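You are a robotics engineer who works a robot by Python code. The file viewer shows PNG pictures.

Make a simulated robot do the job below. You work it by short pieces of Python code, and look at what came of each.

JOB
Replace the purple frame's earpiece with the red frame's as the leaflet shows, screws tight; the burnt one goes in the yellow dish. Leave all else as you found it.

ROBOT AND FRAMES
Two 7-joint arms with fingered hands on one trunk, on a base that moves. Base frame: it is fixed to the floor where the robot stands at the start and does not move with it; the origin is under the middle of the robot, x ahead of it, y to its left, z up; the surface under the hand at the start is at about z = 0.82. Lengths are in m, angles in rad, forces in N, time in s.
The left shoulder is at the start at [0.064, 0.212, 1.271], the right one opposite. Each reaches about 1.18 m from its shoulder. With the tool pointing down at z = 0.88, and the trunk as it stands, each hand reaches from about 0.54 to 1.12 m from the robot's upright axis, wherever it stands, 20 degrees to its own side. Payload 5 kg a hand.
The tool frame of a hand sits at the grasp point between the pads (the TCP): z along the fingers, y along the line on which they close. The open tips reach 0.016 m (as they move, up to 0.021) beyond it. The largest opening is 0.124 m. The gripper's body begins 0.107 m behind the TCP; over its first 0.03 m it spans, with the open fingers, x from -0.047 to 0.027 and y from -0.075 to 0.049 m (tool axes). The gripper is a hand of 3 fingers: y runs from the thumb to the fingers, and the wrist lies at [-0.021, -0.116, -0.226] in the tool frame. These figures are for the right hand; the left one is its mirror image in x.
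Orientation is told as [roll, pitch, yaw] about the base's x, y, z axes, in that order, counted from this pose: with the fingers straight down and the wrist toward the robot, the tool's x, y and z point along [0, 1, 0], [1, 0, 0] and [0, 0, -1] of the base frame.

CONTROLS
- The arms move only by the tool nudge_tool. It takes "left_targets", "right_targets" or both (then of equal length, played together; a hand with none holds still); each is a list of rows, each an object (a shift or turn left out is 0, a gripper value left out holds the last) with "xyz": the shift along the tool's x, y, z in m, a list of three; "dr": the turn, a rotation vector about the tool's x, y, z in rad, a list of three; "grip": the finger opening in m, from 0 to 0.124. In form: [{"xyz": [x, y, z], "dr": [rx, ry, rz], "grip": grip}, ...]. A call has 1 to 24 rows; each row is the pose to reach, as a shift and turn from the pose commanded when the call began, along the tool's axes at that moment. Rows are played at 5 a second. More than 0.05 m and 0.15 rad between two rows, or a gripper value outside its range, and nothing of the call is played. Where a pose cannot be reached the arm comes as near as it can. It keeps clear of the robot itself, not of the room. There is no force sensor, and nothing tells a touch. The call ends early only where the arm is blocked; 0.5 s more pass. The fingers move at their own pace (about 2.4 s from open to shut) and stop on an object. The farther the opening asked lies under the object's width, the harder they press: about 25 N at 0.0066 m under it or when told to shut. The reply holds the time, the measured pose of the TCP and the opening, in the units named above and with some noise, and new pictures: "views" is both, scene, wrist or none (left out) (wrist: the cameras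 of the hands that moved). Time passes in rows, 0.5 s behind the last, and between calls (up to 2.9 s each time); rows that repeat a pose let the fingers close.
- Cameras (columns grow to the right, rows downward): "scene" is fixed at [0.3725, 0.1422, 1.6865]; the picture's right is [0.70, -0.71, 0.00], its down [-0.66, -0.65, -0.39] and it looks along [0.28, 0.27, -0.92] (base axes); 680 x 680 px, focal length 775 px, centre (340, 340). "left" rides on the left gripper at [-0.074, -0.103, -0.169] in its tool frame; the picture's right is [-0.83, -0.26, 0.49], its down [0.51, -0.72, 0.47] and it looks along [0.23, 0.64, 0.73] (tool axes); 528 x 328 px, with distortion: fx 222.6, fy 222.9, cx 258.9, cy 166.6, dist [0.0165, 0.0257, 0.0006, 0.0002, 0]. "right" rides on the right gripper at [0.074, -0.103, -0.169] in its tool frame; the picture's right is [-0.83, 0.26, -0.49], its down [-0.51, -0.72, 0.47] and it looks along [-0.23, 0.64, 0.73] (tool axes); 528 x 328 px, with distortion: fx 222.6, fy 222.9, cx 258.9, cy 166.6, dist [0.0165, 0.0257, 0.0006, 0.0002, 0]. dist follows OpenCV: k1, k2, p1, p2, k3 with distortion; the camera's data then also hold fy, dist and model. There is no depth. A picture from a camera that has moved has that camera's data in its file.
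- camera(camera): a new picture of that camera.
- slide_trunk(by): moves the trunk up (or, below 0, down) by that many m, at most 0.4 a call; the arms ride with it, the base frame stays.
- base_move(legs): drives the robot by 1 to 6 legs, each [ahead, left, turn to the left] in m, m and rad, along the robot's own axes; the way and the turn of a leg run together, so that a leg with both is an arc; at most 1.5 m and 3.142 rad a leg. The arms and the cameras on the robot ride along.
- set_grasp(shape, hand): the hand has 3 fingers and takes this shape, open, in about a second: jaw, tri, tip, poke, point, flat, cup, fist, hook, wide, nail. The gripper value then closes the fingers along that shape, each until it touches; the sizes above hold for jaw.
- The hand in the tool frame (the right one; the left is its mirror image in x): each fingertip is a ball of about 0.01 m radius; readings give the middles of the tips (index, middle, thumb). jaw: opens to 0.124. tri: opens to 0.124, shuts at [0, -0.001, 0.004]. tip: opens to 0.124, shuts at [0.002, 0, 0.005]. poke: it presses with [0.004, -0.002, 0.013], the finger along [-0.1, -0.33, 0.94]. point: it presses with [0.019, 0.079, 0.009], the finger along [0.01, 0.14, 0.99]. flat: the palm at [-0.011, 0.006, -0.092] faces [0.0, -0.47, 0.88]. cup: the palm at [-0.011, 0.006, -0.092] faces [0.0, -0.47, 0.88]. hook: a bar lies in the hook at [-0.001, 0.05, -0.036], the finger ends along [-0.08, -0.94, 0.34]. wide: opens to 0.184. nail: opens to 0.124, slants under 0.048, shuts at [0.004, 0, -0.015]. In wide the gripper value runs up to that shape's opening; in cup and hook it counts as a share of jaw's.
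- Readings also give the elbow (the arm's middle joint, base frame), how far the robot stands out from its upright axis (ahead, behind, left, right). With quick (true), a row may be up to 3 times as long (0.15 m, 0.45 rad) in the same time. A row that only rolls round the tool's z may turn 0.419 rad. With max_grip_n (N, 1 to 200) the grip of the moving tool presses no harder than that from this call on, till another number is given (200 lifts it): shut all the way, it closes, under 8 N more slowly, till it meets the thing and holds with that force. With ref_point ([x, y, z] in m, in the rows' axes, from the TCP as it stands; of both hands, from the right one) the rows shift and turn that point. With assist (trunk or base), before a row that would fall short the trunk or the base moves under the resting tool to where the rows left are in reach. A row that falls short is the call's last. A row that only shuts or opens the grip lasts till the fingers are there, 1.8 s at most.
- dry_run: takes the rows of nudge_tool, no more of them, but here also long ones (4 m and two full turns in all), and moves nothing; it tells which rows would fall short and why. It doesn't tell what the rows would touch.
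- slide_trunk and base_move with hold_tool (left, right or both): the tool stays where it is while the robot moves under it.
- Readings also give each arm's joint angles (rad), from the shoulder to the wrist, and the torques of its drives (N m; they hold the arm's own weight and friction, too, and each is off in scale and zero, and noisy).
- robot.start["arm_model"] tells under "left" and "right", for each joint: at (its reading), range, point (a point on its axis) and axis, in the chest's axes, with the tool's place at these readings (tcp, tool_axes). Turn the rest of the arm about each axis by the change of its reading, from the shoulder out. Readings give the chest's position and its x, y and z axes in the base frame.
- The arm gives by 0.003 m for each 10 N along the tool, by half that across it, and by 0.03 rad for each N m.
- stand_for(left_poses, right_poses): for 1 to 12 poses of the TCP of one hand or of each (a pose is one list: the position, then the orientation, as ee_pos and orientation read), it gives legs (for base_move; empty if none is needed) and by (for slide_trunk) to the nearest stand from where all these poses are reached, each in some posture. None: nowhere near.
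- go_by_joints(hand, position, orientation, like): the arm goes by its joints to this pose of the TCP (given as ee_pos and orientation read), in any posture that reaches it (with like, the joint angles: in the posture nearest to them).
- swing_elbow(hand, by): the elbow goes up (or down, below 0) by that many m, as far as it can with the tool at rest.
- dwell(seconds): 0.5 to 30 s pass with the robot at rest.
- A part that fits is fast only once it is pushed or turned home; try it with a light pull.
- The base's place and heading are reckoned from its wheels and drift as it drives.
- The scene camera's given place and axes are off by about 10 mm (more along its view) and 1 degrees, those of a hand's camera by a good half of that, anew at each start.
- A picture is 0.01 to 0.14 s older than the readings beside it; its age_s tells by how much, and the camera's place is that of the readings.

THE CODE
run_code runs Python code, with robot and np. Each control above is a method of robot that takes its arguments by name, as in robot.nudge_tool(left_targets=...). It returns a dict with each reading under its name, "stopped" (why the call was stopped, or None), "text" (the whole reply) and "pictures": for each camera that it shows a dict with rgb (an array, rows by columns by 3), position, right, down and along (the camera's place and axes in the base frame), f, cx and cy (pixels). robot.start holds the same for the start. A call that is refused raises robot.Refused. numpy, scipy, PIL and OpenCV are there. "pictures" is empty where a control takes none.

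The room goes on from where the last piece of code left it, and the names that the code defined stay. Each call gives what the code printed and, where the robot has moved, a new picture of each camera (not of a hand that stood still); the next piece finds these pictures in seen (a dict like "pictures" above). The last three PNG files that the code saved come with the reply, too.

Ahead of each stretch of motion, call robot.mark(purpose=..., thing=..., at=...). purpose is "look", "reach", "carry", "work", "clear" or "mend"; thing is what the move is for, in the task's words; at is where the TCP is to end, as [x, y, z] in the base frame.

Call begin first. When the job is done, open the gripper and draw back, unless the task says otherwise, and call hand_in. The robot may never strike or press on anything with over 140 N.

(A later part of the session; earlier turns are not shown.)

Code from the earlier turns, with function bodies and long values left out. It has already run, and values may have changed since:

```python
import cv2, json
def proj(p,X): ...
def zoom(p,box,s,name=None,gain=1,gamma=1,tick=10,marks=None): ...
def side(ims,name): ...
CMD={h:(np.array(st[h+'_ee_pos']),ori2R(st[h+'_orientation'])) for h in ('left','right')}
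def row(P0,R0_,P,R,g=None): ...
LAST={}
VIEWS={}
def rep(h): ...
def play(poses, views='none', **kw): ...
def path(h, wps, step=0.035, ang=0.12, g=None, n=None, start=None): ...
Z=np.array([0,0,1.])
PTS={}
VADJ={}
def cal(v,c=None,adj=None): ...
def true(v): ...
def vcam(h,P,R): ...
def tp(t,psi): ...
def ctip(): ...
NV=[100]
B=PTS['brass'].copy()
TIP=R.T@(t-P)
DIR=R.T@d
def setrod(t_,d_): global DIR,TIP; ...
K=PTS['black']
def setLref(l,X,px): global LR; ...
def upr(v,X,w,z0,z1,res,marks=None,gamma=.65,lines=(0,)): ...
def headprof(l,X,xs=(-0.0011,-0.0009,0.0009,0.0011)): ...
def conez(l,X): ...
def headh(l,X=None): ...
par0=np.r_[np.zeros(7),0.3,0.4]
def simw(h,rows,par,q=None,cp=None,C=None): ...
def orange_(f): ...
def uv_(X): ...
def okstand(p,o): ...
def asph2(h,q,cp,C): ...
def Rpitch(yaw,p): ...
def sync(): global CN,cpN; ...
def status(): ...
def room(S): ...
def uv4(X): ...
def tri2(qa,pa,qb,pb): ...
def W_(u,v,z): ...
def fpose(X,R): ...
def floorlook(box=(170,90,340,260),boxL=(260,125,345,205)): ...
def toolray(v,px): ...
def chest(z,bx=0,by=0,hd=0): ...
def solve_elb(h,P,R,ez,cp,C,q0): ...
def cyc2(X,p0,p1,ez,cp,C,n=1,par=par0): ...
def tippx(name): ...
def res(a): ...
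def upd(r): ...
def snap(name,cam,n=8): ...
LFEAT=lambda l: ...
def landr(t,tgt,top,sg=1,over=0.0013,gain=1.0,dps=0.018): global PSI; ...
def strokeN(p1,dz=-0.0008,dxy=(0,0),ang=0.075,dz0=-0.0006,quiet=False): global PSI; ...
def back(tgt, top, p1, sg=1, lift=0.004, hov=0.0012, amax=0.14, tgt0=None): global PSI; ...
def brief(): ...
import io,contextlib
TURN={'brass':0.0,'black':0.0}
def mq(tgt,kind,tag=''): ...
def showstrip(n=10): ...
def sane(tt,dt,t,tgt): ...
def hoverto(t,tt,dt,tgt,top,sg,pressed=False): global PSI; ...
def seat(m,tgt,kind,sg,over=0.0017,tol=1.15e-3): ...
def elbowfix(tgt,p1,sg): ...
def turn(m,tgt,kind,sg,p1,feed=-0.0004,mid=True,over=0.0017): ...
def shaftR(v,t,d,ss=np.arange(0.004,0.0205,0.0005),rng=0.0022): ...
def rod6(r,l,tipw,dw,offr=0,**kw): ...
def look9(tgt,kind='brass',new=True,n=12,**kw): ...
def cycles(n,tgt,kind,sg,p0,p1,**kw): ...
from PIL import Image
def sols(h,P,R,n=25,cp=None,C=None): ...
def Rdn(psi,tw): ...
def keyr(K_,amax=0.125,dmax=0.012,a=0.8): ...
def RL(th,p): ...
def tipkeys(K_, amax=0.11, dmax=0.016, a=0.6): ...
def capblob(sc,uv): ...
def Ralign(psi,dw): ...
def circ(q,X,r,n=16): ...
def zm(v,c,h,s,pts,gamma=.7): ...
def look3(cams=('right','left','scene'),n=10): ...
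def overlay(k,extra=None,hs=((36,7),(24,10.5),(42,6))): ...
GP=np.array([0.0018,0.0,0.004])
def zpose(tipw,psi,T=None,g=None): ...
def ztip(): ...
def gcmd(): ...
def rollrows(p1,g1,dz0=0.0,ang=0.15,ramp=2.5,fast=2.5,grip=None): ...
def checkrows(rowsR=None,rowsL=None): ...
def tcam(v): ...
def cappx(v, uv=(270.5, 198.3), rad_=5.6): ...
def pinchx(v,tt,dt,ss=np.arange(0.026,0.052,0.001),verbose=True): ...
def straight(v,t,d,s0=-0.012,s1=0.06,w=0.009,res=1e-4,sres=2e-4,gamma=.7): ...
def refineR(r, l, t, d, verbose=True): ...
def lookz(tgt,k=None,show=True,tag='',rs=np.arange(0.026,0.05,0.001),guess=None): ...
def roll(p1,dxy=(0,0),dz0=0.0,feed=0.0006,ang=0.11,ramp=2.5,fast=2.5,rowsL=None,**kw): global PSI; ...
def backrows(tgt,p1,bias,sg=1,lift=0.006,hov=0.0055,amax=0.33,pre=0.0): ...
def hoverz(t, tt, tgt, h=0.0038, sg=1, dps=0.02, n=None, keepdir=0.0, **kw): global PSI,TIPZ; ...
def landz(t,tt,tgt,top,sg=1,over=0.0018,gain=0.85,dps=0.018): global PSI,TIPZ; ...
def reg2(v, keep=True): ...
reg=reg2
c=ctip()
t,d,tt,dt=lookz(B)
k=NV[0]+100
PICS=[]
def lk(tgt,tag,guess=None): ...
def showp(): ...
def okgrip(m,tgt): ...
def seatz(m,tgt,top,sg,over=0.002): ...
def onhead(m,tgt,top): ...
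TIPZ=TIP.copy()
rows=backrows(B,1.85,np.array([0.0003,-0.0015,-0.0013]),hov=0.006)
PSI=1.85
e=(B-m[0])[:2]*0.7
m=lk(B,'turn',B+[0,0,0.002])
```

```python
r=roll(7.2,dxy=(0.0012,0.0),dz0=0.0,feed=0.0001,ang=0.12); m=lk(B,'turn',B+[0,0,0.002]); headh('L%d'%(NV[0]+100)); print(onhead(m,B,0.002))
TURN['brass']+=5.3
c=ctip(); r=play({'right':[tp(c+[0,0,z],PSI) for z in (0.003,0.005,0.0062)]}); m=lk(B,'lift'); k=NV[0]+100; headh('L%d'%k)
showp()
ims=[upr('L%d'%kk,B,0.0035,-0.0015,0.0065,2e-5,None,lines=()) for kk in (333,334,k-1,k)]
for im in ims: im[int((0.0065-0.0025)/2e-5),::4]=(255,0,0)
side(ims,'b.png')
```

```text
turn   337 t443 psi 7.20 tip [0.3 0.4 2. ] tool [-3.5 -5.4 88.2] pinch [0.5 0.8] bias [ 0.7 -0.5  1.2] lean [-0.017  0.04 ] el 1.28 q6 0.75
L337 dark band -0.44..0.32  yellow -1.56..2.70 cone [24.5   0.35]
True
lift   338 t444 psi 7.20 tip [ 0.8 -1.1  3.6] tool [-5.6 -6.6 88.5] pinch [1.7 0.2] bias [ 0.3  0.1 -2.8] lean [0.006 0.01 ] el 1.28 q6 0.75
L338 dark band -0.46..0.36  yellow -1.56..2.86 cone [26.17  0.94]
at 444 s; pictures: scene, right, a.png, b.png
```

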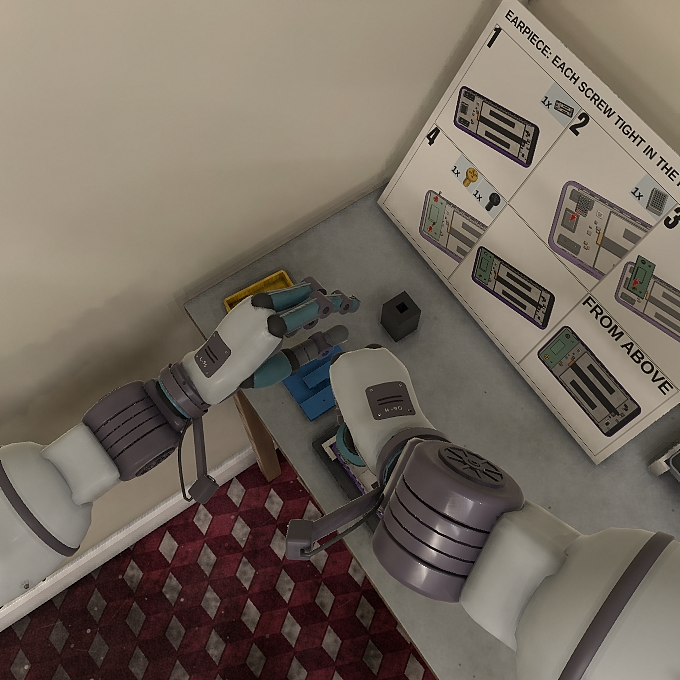

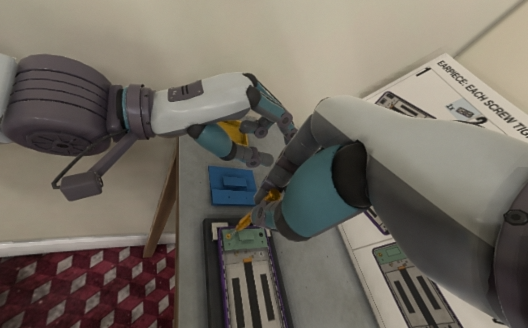

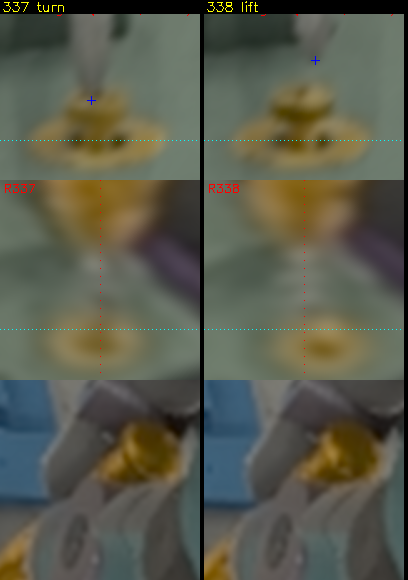

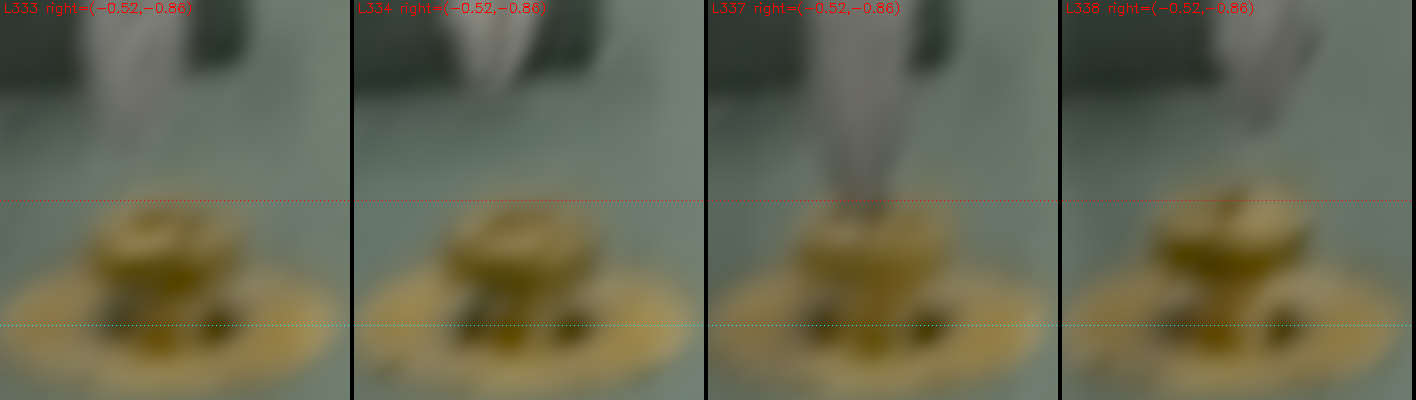

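```python
print(LAST['t'], PSI, NV)
def cyclez(m,tgt,kind,top,sg=1,p0=1.85,pm=4.55,p1=7.2,bias=(0.0003,-0.0012,-0.0014),lift=0.0062):
    # m: last look with the bit just clear of the head; roll back, seat, one stroke, lift just clear
    global PSI,TIPZ
    setrod(m[2],DIR); TIPZ=TIP.copy()
    rows=backrows(tgt,p0,np.array(bias),sg,hov=top+0.0028)
    robot.mark(purpose='work',thing=kind+' screw',at=[float(x) for x in rows[-1][0]])
    r=play({'right':rows},quick=True); PSI=p0
    if r['stopped']: return None
    m=lk(tgt,'back'); return strokez(m,tgt,kind,top,sg,pm,p1,lift)
def strokez(m,tgt,kind,top,sg=1,pm=4.55,p1=7.2,lift=0.0062):
    m=seatz(m,tgt,top,sg)
    if m is None: return None
    robot.mark(purpose='work',thing=kind+' screw',at=[float(x) for x in tp(tgt,p1)[0]])
    e=(tgt-m[0])[:2]*0.7; p=PSI
    roll(pm,dxy=e+([-0.001,-0.0005] if sg>0 else [0,0]),dz0=-0.0013,feed=0.0001,ang=0.12); m=lk(tgt,'turn',tgt+[0,0,top])
    if not onhead(m,tgt,top-0.0003) or LAST['stopped']: print('OFF HEAD'); return None
    roll(p1,dxy=(0.0012,0.0) if sg>0 else (0,0),dz0=0.0,feed=0.0001,ang=0.12); m=lk(tgt,'turn',tgt+[0,0,top]); TURN[kind]+=p1-p
    if not onhead(m,tgt,top-0.0003): print('OFF HEAD at the end')
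    c=ctip(); play({'right':[tp(c+[0,0,z],PSI) for z in (0.003,0.005,lift)]}); m=lk(tgt,'lift')
    return m
m=cyclez(m,B,'brass',0.0023); k=NV[0]+100; headh('L%d'%k)
showp()
ims=[upr('L%d'%kk,B,0.0035,-0.0015,0.0065,2e-5,None,lines=()) for kk in (338,k-1,k)]
for im in ims: im[int((0.0065-0.003)/2e-5),::4]=(255,0,0)
side(ims,'b.png')
```

```text
443.5 7.2 [238]
back   339 t449 psi 1.85 tip [-1.4  0.7  3.3] tool [-4.9 -6.3 89.2] pinch [1.5 0.6] bias [-0.3 -0.6 -2.7] lean [-0.017  0.013] el 1.23 q6 0.81
land   340 t450 psi 1.90 tip [ 0.3 -0.4  2.2] tool [-5.9 -6.4 90.4] pinch [0.9 1.8] bias [-0.6 -1.4  0.5] lean [-0.007  0.003] el 1.22 q6 0.86
turn   341 t455 psi 4.55 tip [0.3 1.  2.3] tool [-6.8 -8.1 87.9] pinch [1.7 0.3] bias [ 3.1 -1.5  0.1] lean [-0.018  0.005] el 1.27 q6 2.01
turn   342 t460 psi 7.20 tip [-0.3  0.1  2.2] tool [-5.7 -7.5 88.1] pinch [ 1.8 -0. ] bias [-0.3  1.2  0.6] lean [0.007 0.007] el 1.27 q6 0.75
lift   343 t461 psi 7.20 tip [0.3 1.  4.7] tool [-5.4 -5.9 89. ] pinch [1.7 0.3] bias [-0.4  0.5 -2.4] lean [0.01  0.022] el 1.28 q6 0.76
L343 dark band -0.54..0.22  yellow -1.60..2.78 cone [27.05 -0.29]
at 461 s; pictures: scene, a.png, b.png
```

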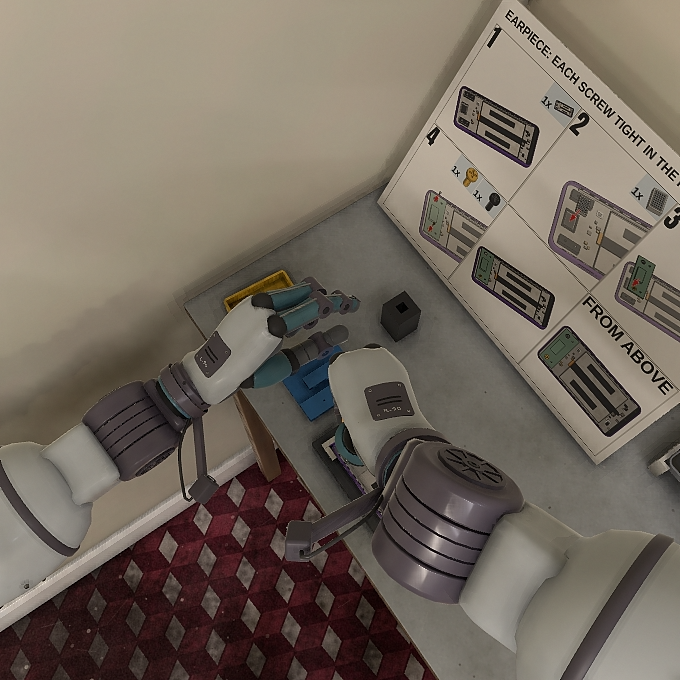

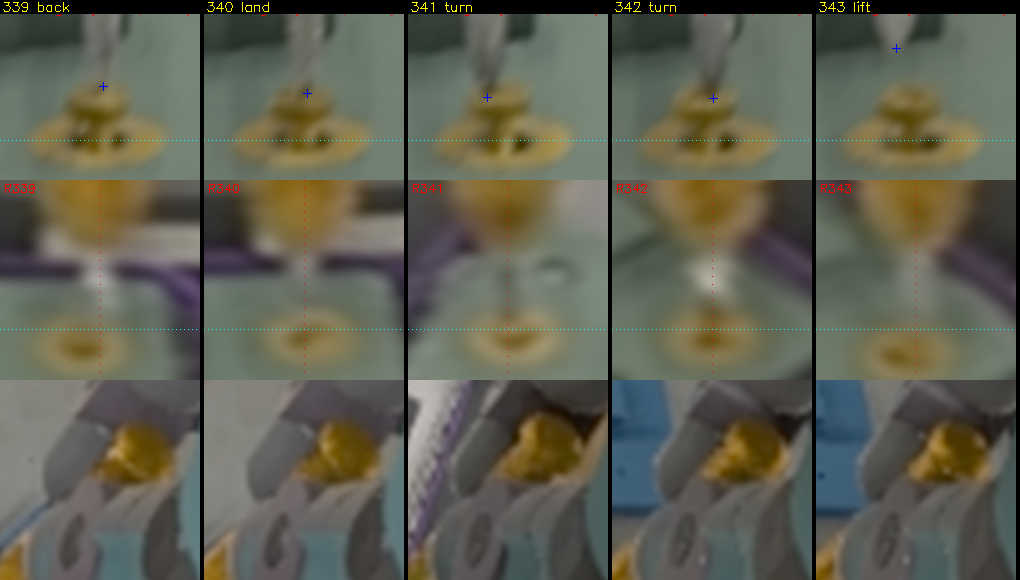

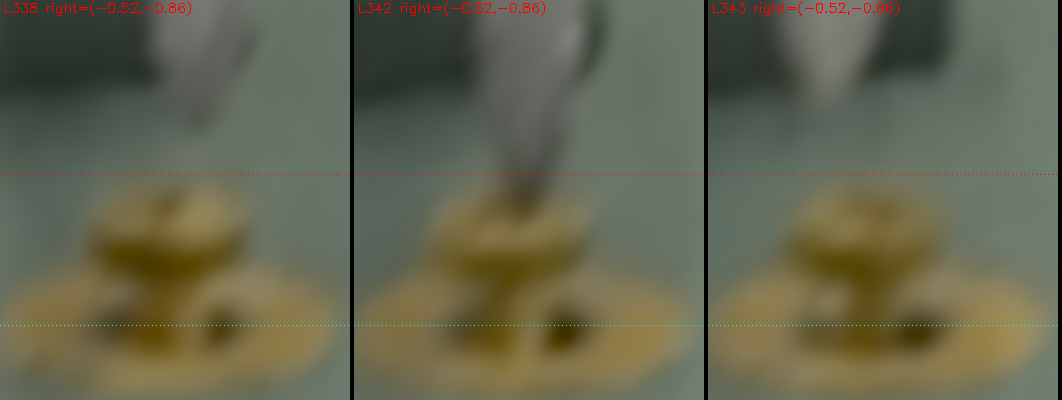

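```python
def dryu(h,poses):
    P0,R0_=CMD[h]; rows=[]; prev=np.zeros(3)
    for x in poses:
        d_=row(P0,R0_,x[0],x[1]); v=np.array(d_['dr']); a=np.linalg.norm(v)
        if a>1e-6: v=min([v/a*(a+2*np.pi*j) for j in(-2,-1,0,1)],key=lambda w:np.linalg.norm(w-prev))
        prev=v; d_['dr']=[float(y) for y in v]; rows.append(d_)
    return robot.dry_run(**{h+'_targets':rows})['text'].split('\n')[0]
setrod(m[2],DIR); TIPZ=TIP.copy(); print(DIR,TIP)
print('B',dryu('right',[tp(B+[0,0,0.005],p) for p in np.linspace(7.2,1.85,20)]))
print('K',dryu('right',[tp(K+[0,0,0.005],p) for p in np.linspace(7.2,1.85,20)]))
PK=CMD['left'][0]+[0.034,-0.006,0.003]
rows=[tp(K+[0,0,0.005],p) for p in np.linspace(7.2,1.85,54)]
checkrows(rows,[(PK,CMD['left'][1],None)]*54)
o=simw('right',rows,par0); print(np.round(o[::6],2))
print(proj(vcam('left',PK,CMD['left'][1]),np.array([K,B,K+[0,0,0.11]])))
```

```text
[-0.0852 -0.0926  0.9921] [-0.0054 -0.0059  0.089 ]
B every row is in reach
K every row is in reach
hands 0.025 room R [0.047 0.308 0.112] L [0.047 0.587 0.033] err 0.007 0.000 end R [ 2.13  0.14 -2.01  1.43 -0.63  0.72  2.09  1.31] L [0.25 0.58 0.02 1.88 0.36 0.19 0.46 0.87]
[[ 2.07  0.26 -1.9   1.81 -2.17  0.67 -2.13  1.28  0.  ]
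 [ 1.99  0.18 -1.81  1.88 -2.43  1.23 -1.48  1.25  0.  ]
 [ 1.93  0.01 -1.75  1.77 -2.36  1.71 -1.03  1.22  0.  ]
 [ 1.92 -0.15 -1.73  1.52 -2.12  2.   -0.59  1.22  0.  ]
 [ 2.03 -0.31 -1.88  1.19 -1.62  2.01 -0.14  1.26  0.  ]
 [ 2.04 -0.4  -1.98  0.88 -1.19  2.01  0.23  1.27  0.  ]
 [ 2.   -0.37 -1.98  0.72 -0.88  1.95  0.68  1.25  0.  ]
 [ 2.01 -0.21 -1.92  0.85 -0.67  1.67  1.18  1.25  0.  ]
 [ 2.04  0.01 -1.91  1.16 -0.61  1.19  1.66  1.27  0.  ]]
[[474.0559 301.18  ]
 [619.4745 390.0249]
 [377.9387  97.5679]]
at 461 s; pictures: scene
```

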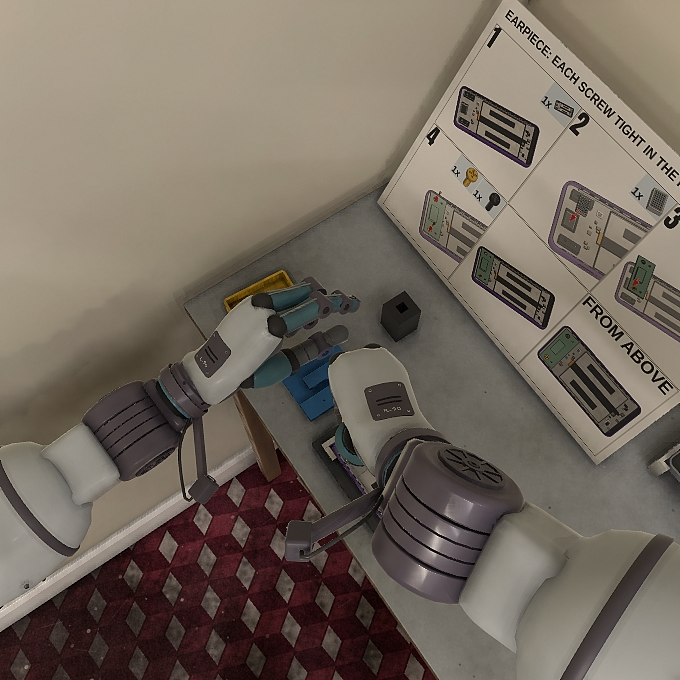

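```python
def backrows(tgt,p1,bias,sg=1,lift=0.006,hov=0.0055,amax=0.33,far=False):
    c0=ctip(); p0=PSI; pe=p1-sg*0.1; g=tgt+[0,0,hov]-bias; up=np.r_[g[:2],max(c0[2]+lift,g[2]+0.004)]
    N=int(np.ceil(abs(pe-p0)/amax))+3; i=np.arange(1,N+1); w=np.minimum(1,np.minimum(i/4,(N+1-i)/4)); f=np.cumsum(w)/w.sum(); s0=c0+[0,0,0.003]; pts=[(s0,p0)]
    for k_,x in zip(i,f):
        p=s0+(up-s0)*min(1,k_/3)
        if far: p[:2]=(s0+(up-s0)*x)[:2]; p[2]+=0.004*np.sin(np.pi*x)
        pts.append((p,p0+(pe-p0)*x))
    pts+=[(up+(g-up)*0.45,pe+sg*0.03),(up+(g-up)*0.85,pe+sg*0.07),(g,p1)]
    return [tp(*x) for x in pts]
rows=backrows(K,1.85,np.array([0.0,-0.001,-0.002]),hov=0.005,far=True)
rl=path('left',[(PK,CMD['left'][1])],n=8); print(len(rows))
robot.mark(purpose='carry',thing='screwdriver',at=[float(x) for x in rows[-1][0]])
r=play({'right':rows,'left':rl},quick=True); PSI=1.85; rep('right'); rep('left')
k=look3(('right','left'),12); reg('R%d'%k); VADJ['L%d'%k]=VADJ[LR].copy()
uv=proj(cal('L%d'%k),np.array([K,PTS['pink']])); print(uv)
side([zm('L%d'%k,np.round(uv[0]),28,12,uv),zm('R%d'%k,np.round(proj(cal('R%d'%k),K)),18,18,proj(cal('R%d'%k),K[None]))],'a.png')
```

```text
24
right t 466.0 pos [0.5837 0.2825 0.9371] ori [0.083, -0.095, 1.844] err mm [ 0.  -1.  -0.9] rot mrad [ 3. -2. -2.] gap 0.0029 elbow [0.4869, -0.2421, 1.2209] 
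   q [1.913, 0.202, -1.693, 1.433, -1.051, 0.895, 2.318] tau [46.29, 0.43, 19.16, -0.18, 1.15, -0.4, 0.35] stopped None
left t 466.0 pos [0.6565 0.3802 0.9022] ori [-0.538, -1.135, 0.248] err mm [ 2.6 -2.9 -2.1] rot mrad [3. 6. 1.] gap 0.0255 elbow [-0.0238, 0.5051, 0.8667] 
   q [0.257, 0.581, 0.016, 1.878, 0.356, 0.173, 0.452] tau [13.68, 18.84, 9.86, 15.16, 0.15, 1.87, 0.02] stopped None
R344 ['brass', 'black', 'pinb', 'pink', 'hole1', 'sp1', 'sp4'] n 7 rms 0.13 [-1.1  0.2 -2.6  0.3 -0.8  0.8]
[[477.8447 301.2441]
 [508.8523 299.6711]]
at 466 s; pictures: scene, right, left, a.png
```

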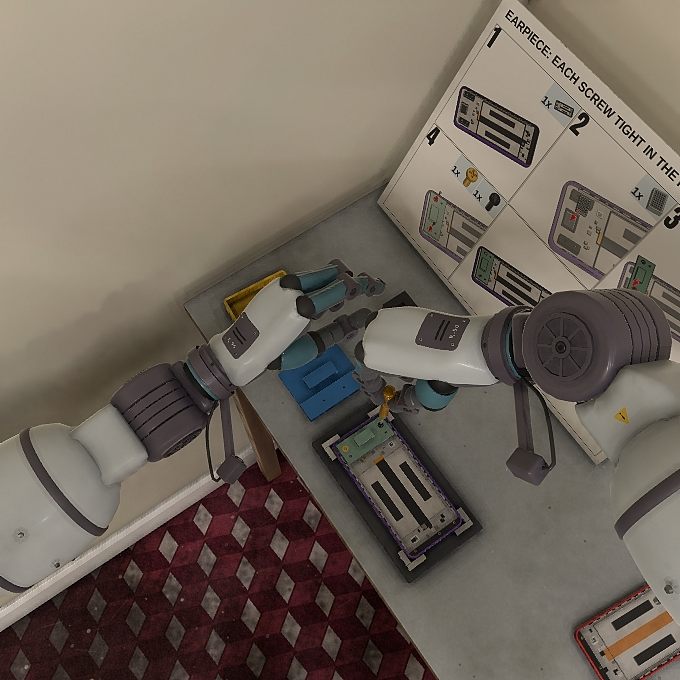

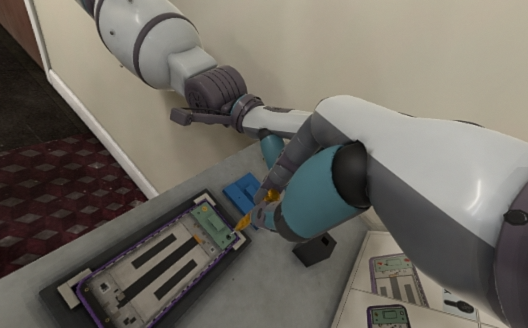

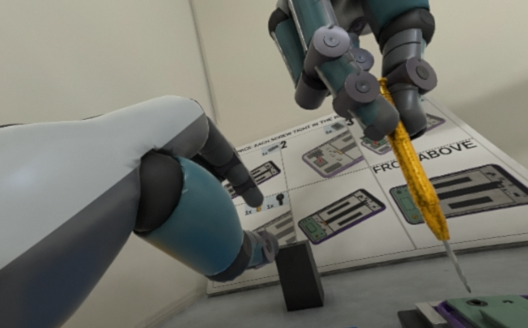

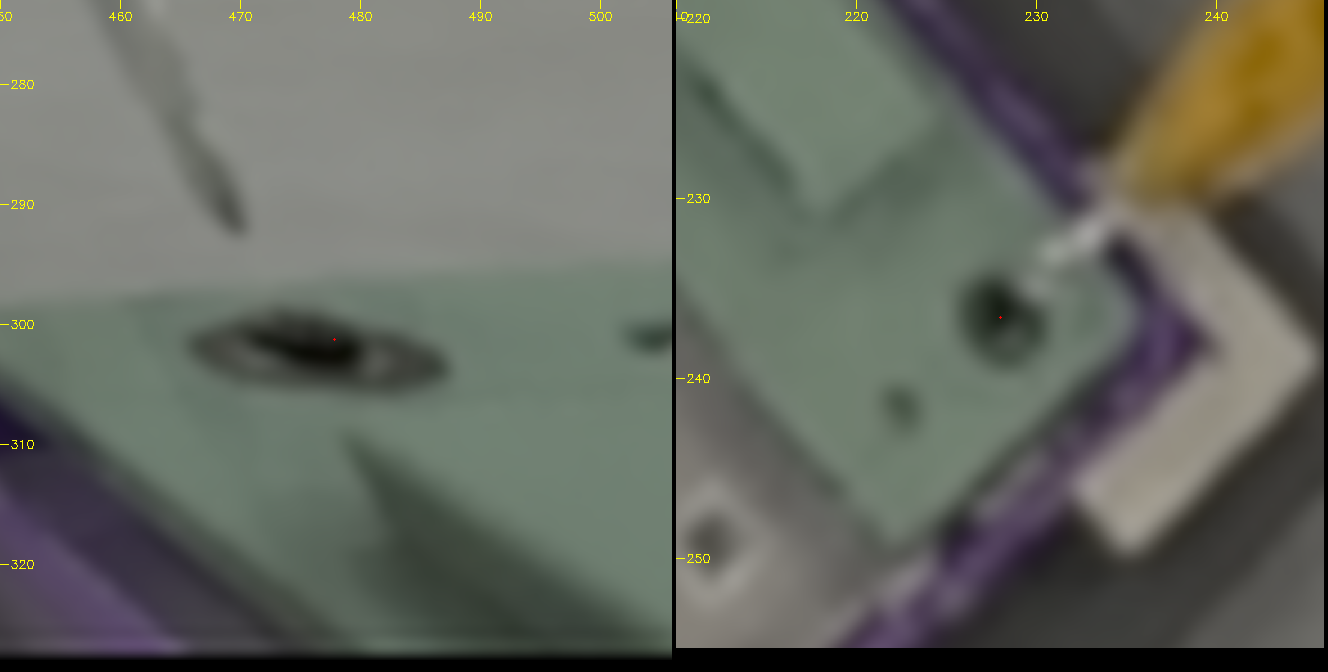

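```python
def ringwingsK(v,uv0,cut=6.0):
    f=VIEWS[v]['fl']; uv=np.array(uv0,float)
    for it in range(8):
        u0,v0=int(round(uv[0])),int(round(uv[1])); vv,uu=np.mgrid[v0-5:min(328,v0+6),u0-14:min(528,u0+15)]; W=f[vv,uu]
        g=(W[...,1]-(W[...,0]+W[...,2])/2)/(W.mean(2)+10); Y=W.mean(2); bg=np.percentile(Y,80); w=np.clip(1-Y/bg-0.1,0,0.25)
        du=uu-uv[0]-0.3*(vv-uv[1]); w=w*np.clip(3.6-np.abs(vv-uv[1]-0.08*du),0,1); C=[]
        for sg in(-1,1):
            m_=w*np.clip(sg*du-cut,0,1); C.append(((m_*uu).sum()/m_.sum(),(m_*vv).sum()/m_.sum()))
        uv=np.mean(C,0)
    return uv
px=ringwingsK('L344',(476.5,302.7)); print(px); LRB=LR; setLref('L344',K,px); LFEAT=lambda l: ringwingsK(l,proj(cal(LR),K))
m=lookz(K,344); Image.fromarray(upr('L344',K,0.0045,-0.002,0.004,1e-5,None,lines=(0,),gamma=.5)).save('b.png')
```

```text
[476.4525 302.7678]
[ 0.8  0.4  1.3 -0.4  0.2  0.2] [-0.0, -0.0]
 344 t 466.0 psi 1.85 7 rms 0.13 [-1.1  0.2 -2.6  0.3 -0.8  0.8] 
  tip-tgt [-0.    0.48  4.13] lean [-0.009  0.013] tip in tool [-5.1 -6.1 88.9] at pinch [1.4 0.8] true-cmd [-0.1 -0.6 -3. ] gap 0.0029
at 466 s; pictures: a.png, b.png
```

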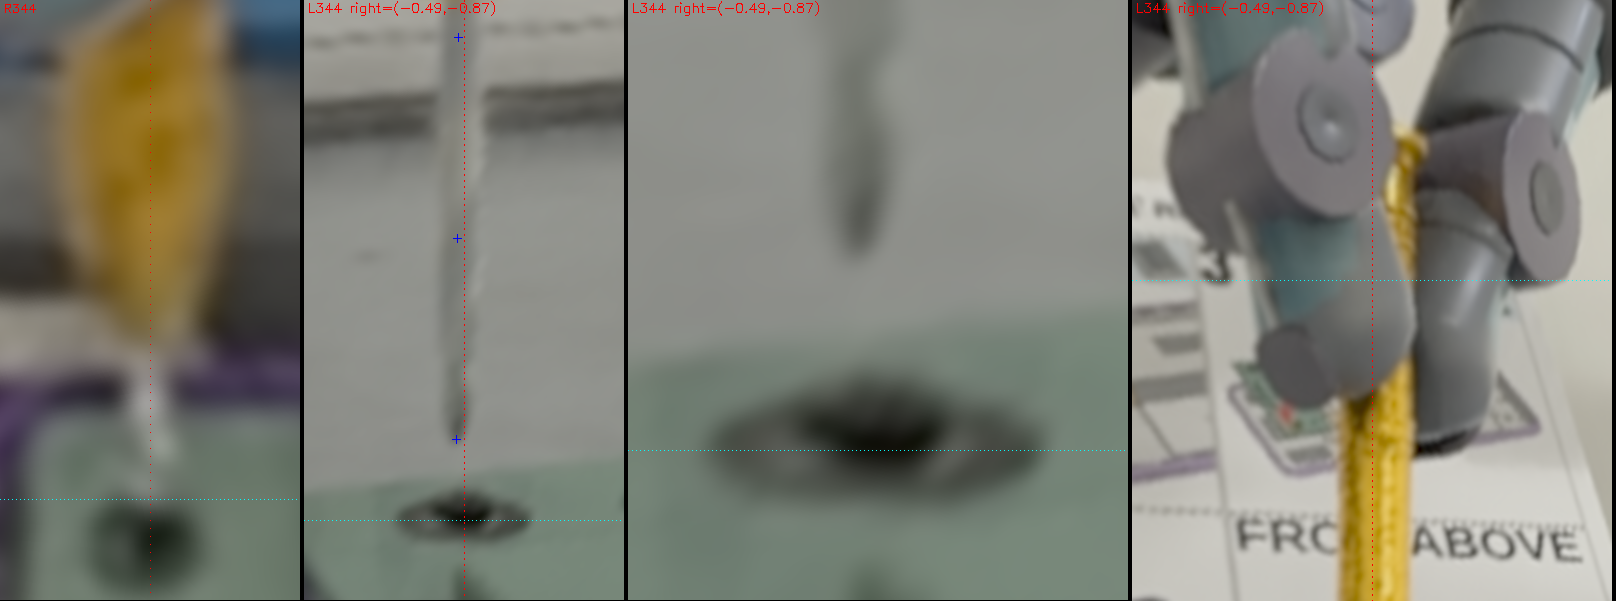

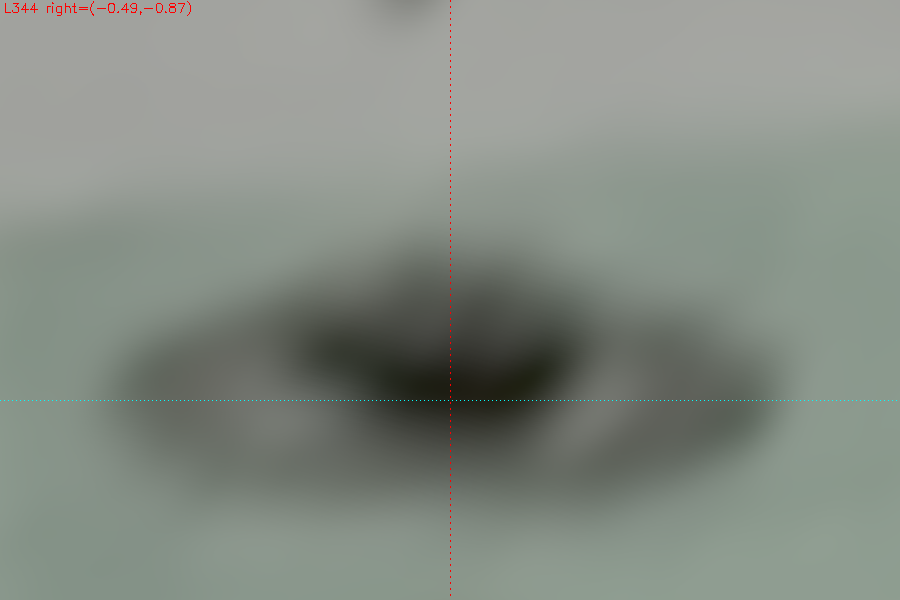

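```python
def headK(l,X=None):
    X=K if X is None else X
    zs,C=headprof(l,X); Y=C.mean(1); i=np.argmin(np.where((zs>-0.0003)&(zs<0.003),Y,999)); bg=np.median(Y[(zs>zs[i]+0.0016)&(zs<zs[i]+0.0022)]); up=zs[i+np.argmax(Y[i:]>bg-0.2*(bg-Y[i]))]
    print(l,'darkest %.2f top %.2f'%(zs[i]*1e3,up*1e3)); return zs[i],up
headK('L344')
m=strokez(m,K,'black',0.0009); k=NV[0]+100; headK('L%d'%k)
showp()
side([upr('L%d'%kk,K,0.004,-0.0015,0.0045,1.5e-5,None,lines=(),gamma=.5) for kk in (344,k)],'b.png')
```

```text
L344 darkest 0.36 top 1.60
hover  345 t467 psi 1.89 tip [ 0.2 -0.7  3.2] tool [-5.2 -6.  89.2] pinch [1.5 0.7] bias [ 0.4 -1.1 -2.3] lean [ 0.    -0.007] el 1.22 q6 0.93
land   346 t468 psi 1.94 tip [ 0.2 -0.5  0.9] tool [-4.9 -6.7 88.6] pinch [1.4 0.8] bias [ 0.5 -0.7 -1. ] lean [ 0.002 -0.015] el 1.22 q6 0.97
turn   347 t473 psi 4.55 tip [-0.7  0.9  1.1] tool [-7.5 -6.9 89.4] pinch [2.3 1.3] bias [ 3.  -1.2  2.1] lean [-0.03   0.034] el 1.27 q6 2.00
turn   348 t478 psi 7.20 tip [-3.1  2.5  1.6] tool [-0.9 -6.8 86.6] pinch [-0.9  1. ] bias [ 1.   0.  -0.2] lean [-0.072  0.032] el 1.27 q6 0.70
lift   349 t479 psi 7.20 tip [ 0.6 -1.3  5.1] tool [-6.6 -6.5 87.4] pinch [1.  1.7] bias [ 0.1 -0.6 -1.7] lean [-0.006 -0.025] el 1.28 q6 0.71
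L349 darkest 0.48 top 1.82
at 479 s; pictures: scene, right, a.png, b.png
```

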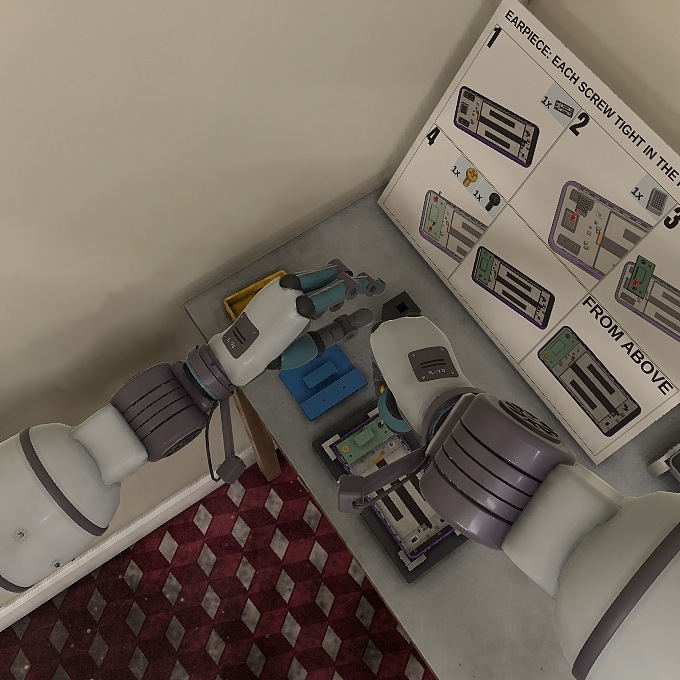

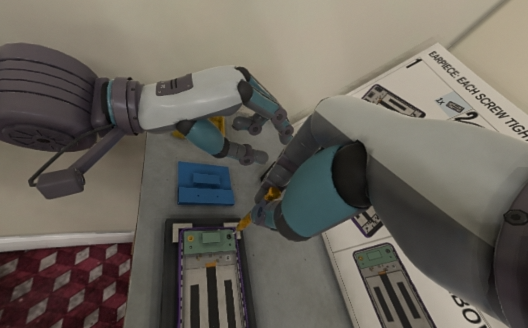

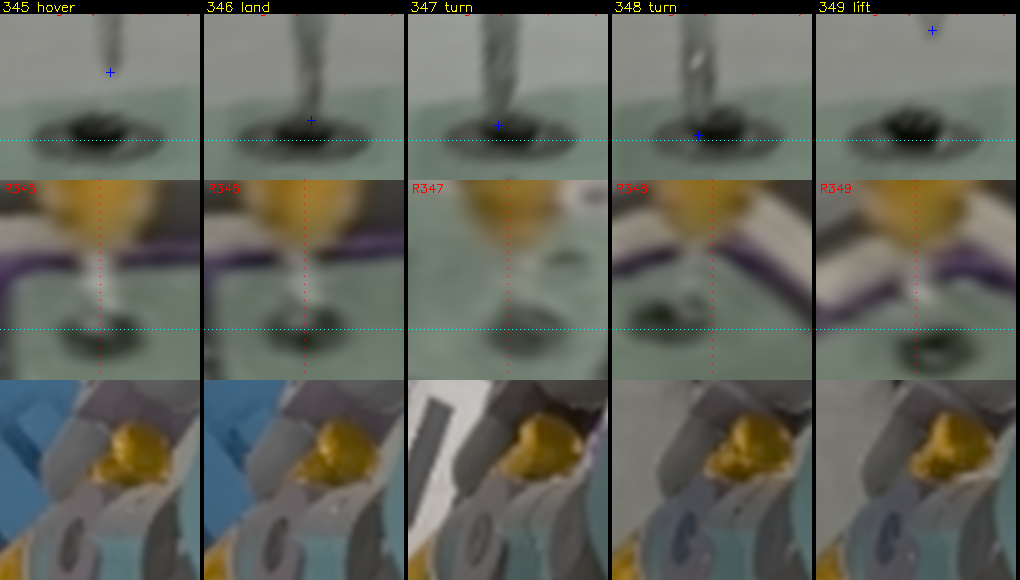

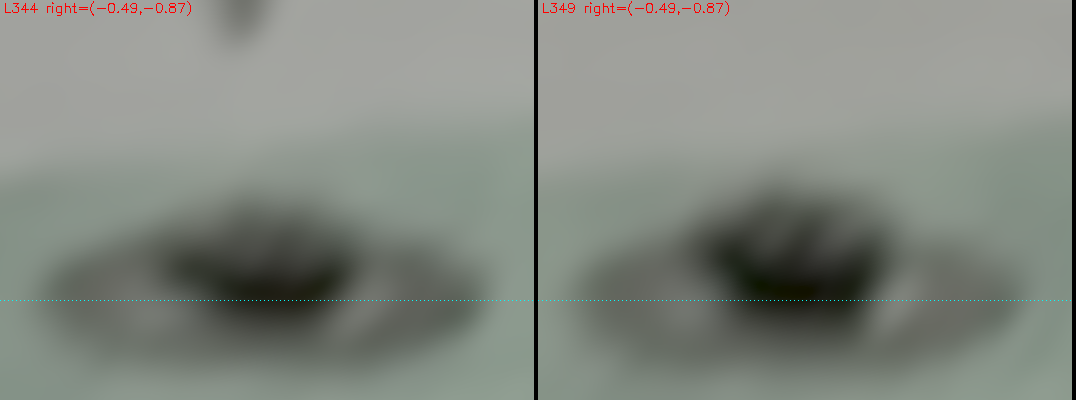

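```python
def strokez(m,tgt,kind,top,sg=1,pm=4.55,p1=7.2,lift=0.0062,dz=(-0.0013,-0.0006)):
    m=seatz(m,tgt,top,sg)
    if m is None: return None
    robot.mark(purpose='work',thing=kind+' screw',at=[float(x) for x in tp(tgt,p1)[0]])
    e=(tgt-m[0])[:2]*0.7; p=PSI
    roll(pm,dxy=e+([-0.001,-0.0005] if sg>0 else [0,0]),dz0=dz[0],feed=0.0001,ang=0.12); m=lk(tgt,'turn',tgt+[0,0,top])
    if not onhead(m,tgt,top-0.0003) or LAST['stopped']: print('OFF HEAD'); return None
    roll(p1,dxy=(0.0012,0.0) if sg>0 else (0,0),dz0=dz[1],feed=0.0001,ang=0.12); m=lk(tgt,'turn',tgt+[0,0,top]); TURN[kind]+=p1-p
    if not onhead(m,tgt,top-0.0003): print('OFF HEAD at the end')
    c=ctip(); play({'right':[tp(c+[0,0,z],PSI) for z in (0.003,0.005,lift)]}); m=lk(tgt,'lift')
    return m
hk=[344,349]; top=0.00112
for i in range(2):
    m=cyclez(m,K,'black',top,bias=(0.0003,-0.001,-0.0024))
    if m is None: break
    k=NV[0]+100; hk.append(k); top=headK('L%d'%k)[1]-0.0007
    if i==0: showp(); import shutil; shutil.copy('a.png','c.png')
showp()
side([upr('L%d'%kk,K,0.0036,-0.0015,0.0045,2e-5,None,lines=(),gamma=.5) for kk in hk],'b.png')
```

```text
back   350 t485 psi 1.85 tip [-0.6 -1.1  3.2] tool [-6.2 -7.6 87.4] pinch [1.4 0.9] bias [-0.2 -1.  -3. ] lean [ 0.016 -0.024] el 1.22 q6 0.90
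land   351 t486 psi 1.90 tip [-0.1  0.2  1.3] tool [-6.7 -7.5 87.9] pinch [1.3 1.2] bias [-0.6 -0.8 -0.4] lean [ 0.021 -0.021] el 1.21 q6 0.94
turn   352 t491 psi 4.55 tip [ 1.5 -0.7  1.3] tool [-5.3 -7.6 84.6] pinch [1.6 0.5] bias [ 1.7 -1.  -2. ] lean [-0.011  0.028] el 1.26 q6 2.00
turn   353 t497 psi 7.20 tip [-0.7 -0.8 -0.1] tool [-4.3 -9.7 84.8] pinch [1.2 1.2] bias [ 1.6 -0.2 -2. ] lean [-0.048 -0.038] el 1.27 q6 0.70
lift   354 t498 psi 7.20 tip [-0.1 -0.5  5.9] tool [-5.4 -7.9 85.8] pinch [0.5 1.6] bias [ 0.3 -0.8 -1.2] lean [-0.036 -0.026] el 1.27 q6 0.70
L354 darkest 0.62 top 1.98
back   355 t503 psi 1.85 tip [-1.2 -0.7  4.7] tool [-4.1 -7.  85.5] pinch [ 2.  -0.3] bias [ 0.5 -2.1 -2.3] lean [-0.005 -0.01 ] el 1.22 q6 0.91
hover  356 t504 psi 1.89 tip [-0.4  1.1  3.2] tool [-4.1 -7.  85.7] pinch [ 1.8 -0.1] bias [ 0.2 -1.1 -2.1] lean [0.    0.005] el 1.21 q6 0.92
land   357 t505 psi 1.94 tip [-0.3  0.2  1.4] tool [-4.2 -7.7 85. ] pinch [ 2.  -0.3] bias [-0.5 -0.4 -0.6] lean [ 0.001 -0.001] el 1.21 q6 0.98
turn   358 t510 psi 4.55 tip [ 0.6 -0.4  1.5] tool [-5.3 -6.5 86.7] pinch [1.7 0.2] bias [ 2.8 -0.7  3. ] lean [-0.019 -0.002] el 1.26 q6 2.00
turn   359 t516 psi 7.20 tip [-2.5  1.3  1.9] tool [-1.2 -9.5 84.2] pinch [-0.7  0.6] bias [1.2 1.1 1.9] lean [-0.077  0.017] el 1.26 q6 0.71
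lift   360 t516 psi 7.20 tip [-0.7  0.2  3.1] tool [-3.4 -7.7 85.9] pinch [-0.   1.2] bias [ 0.1 -0.4 -1.5] lean [-0.042  0.007] el 1.27 q6 0.71
L360 darkest 0.98 top 2.32
at 516 s; pictures: scene, right, c.png, a.png, b.png
```

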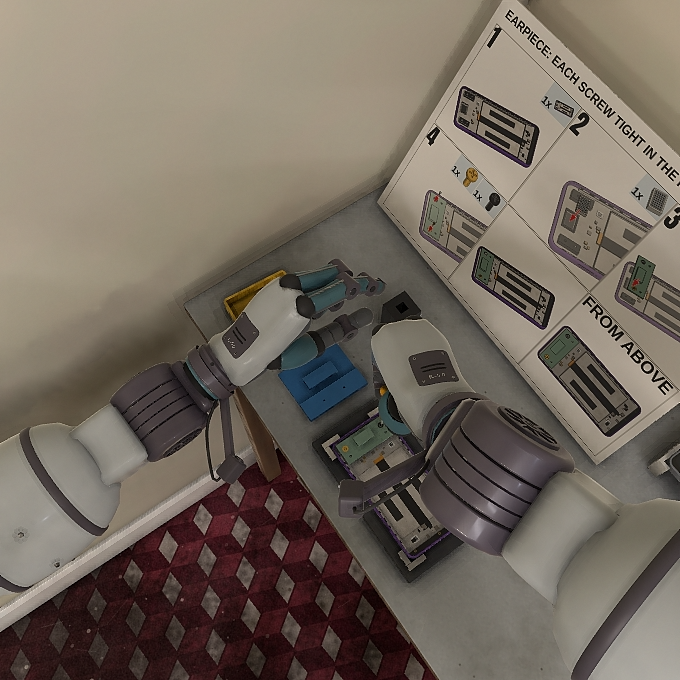

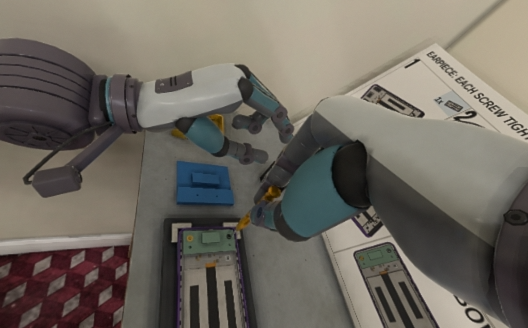

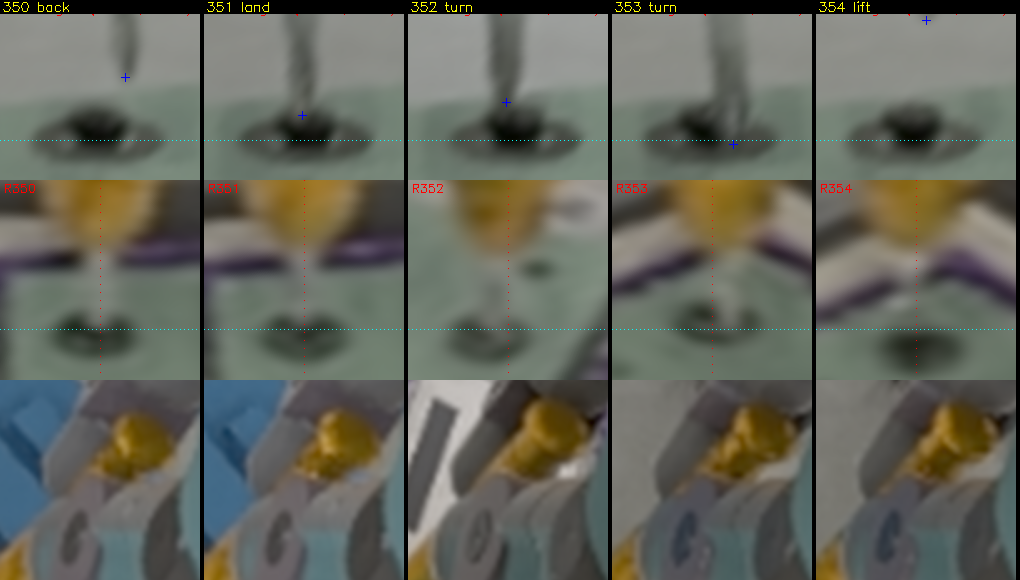

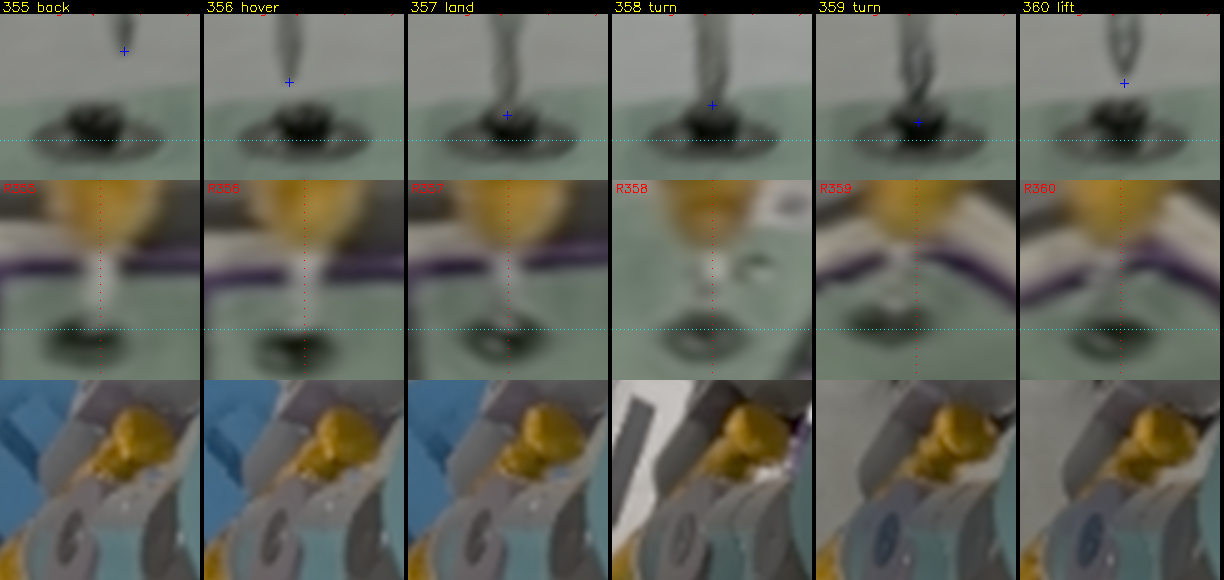

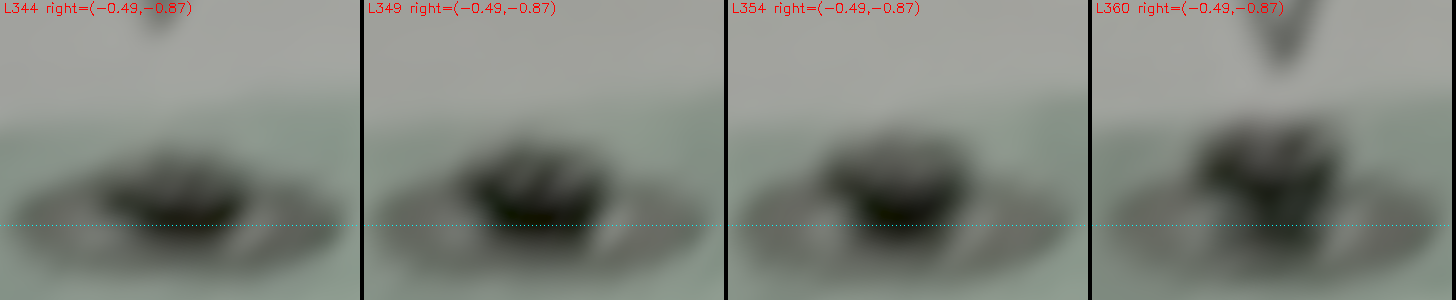

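```python
hk=[344,360]
for i in range(2):
    m=cyclez(m,K,'black',top,bias=(0.0,-0.0012,-0.0024))
    if m is None: break
    k=NV[0]+100; hk.append(k); top=headK('L%d'%k)[1]-0.0007
    if i==0: showp(); shutil.copy('a.png','c.png')
showp()
side([upr('L%d'%kk,K,0.0036,-0.0015,0.0045,2e-5,None,lines=(),gamma=.5) for kk in hk],'b.png')
```

```text
back   361 t522 psi 1.85 tip [1.1 0.7 4.7] tool [-4.3 -7.5 85.4] pinch [ 2.1 -0.7] bias [ 0.3 -0.9 -2.7] lean [0.007 0.01 ] el 1.22 q6 0.88
land   362 t523 psi 1.90 tip [-0.1 -0.4  1.6] tool [-3.  -7.9 84.9] pinch [ 2.2 -0.9] bias [ 1.  -0.5 -1.2] lean [-0.009 -0.001] el 1.21 q6 0.93
turn   363 t528 psi 4.55 tip [-0.6  0.6  2. ] tool [-6.2 -8.1 85.3] pinch [3.7 0.3] bias [ 2.1 -1.1  1.6] lean [-0.051  0.026] el 1.26 q6 2.01
turn   364 t533 psi 7.20 tip [-0.2 -0.   1.9] tool [-4.6 -9.3 85.6] pinch [1.4 0.8] bias [0.4 0.8 2.9] lean [-0.02  -0.025] el 1.26 q6 0.72
lift   365 t534 psi 7.20 tip [-0.9  0.8  2.6] tool [-3.1 -8.4 86.6] pinch [0.2 0.8] bias [ 0.4 -0.1 -1.8] lean [-0.041  0.005] el 1.26 q6 0.72
L365 darkest 1.22 top 2.50
back   366 t539 psi 1.85 tip [-2.3  2.5  5.3] tool [-0.9 -5.4 86.9] pinch [ 2.7 -1.6] bias [ 0.7 -1.  -1.8] lean [-0.038  0.036] el 1.22 q6 0.88
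hover  367 t540 psi 1.91 tip [-0.1 -0.2  3.9] tool [-0.6 -5.4 86.9] pinch [ 3.  -2.1] bias [ 0.8 -1.  -1.8] lean [0.002 0.027] el 1.22 q6 0.90
land   368 t541 psi 1.96 tip [ 1.7 -1.1 -0.2] tool [-2.  -6.2 87.7] pinch [ 2.8 -1.8] bias [ 1.  -1.9 -0.9] lean [0.017 0.022] el 1.22 q6 0.94
POOR SEAT
at 541 s; pictures: scene, right, c.png, a.png, b.png
```

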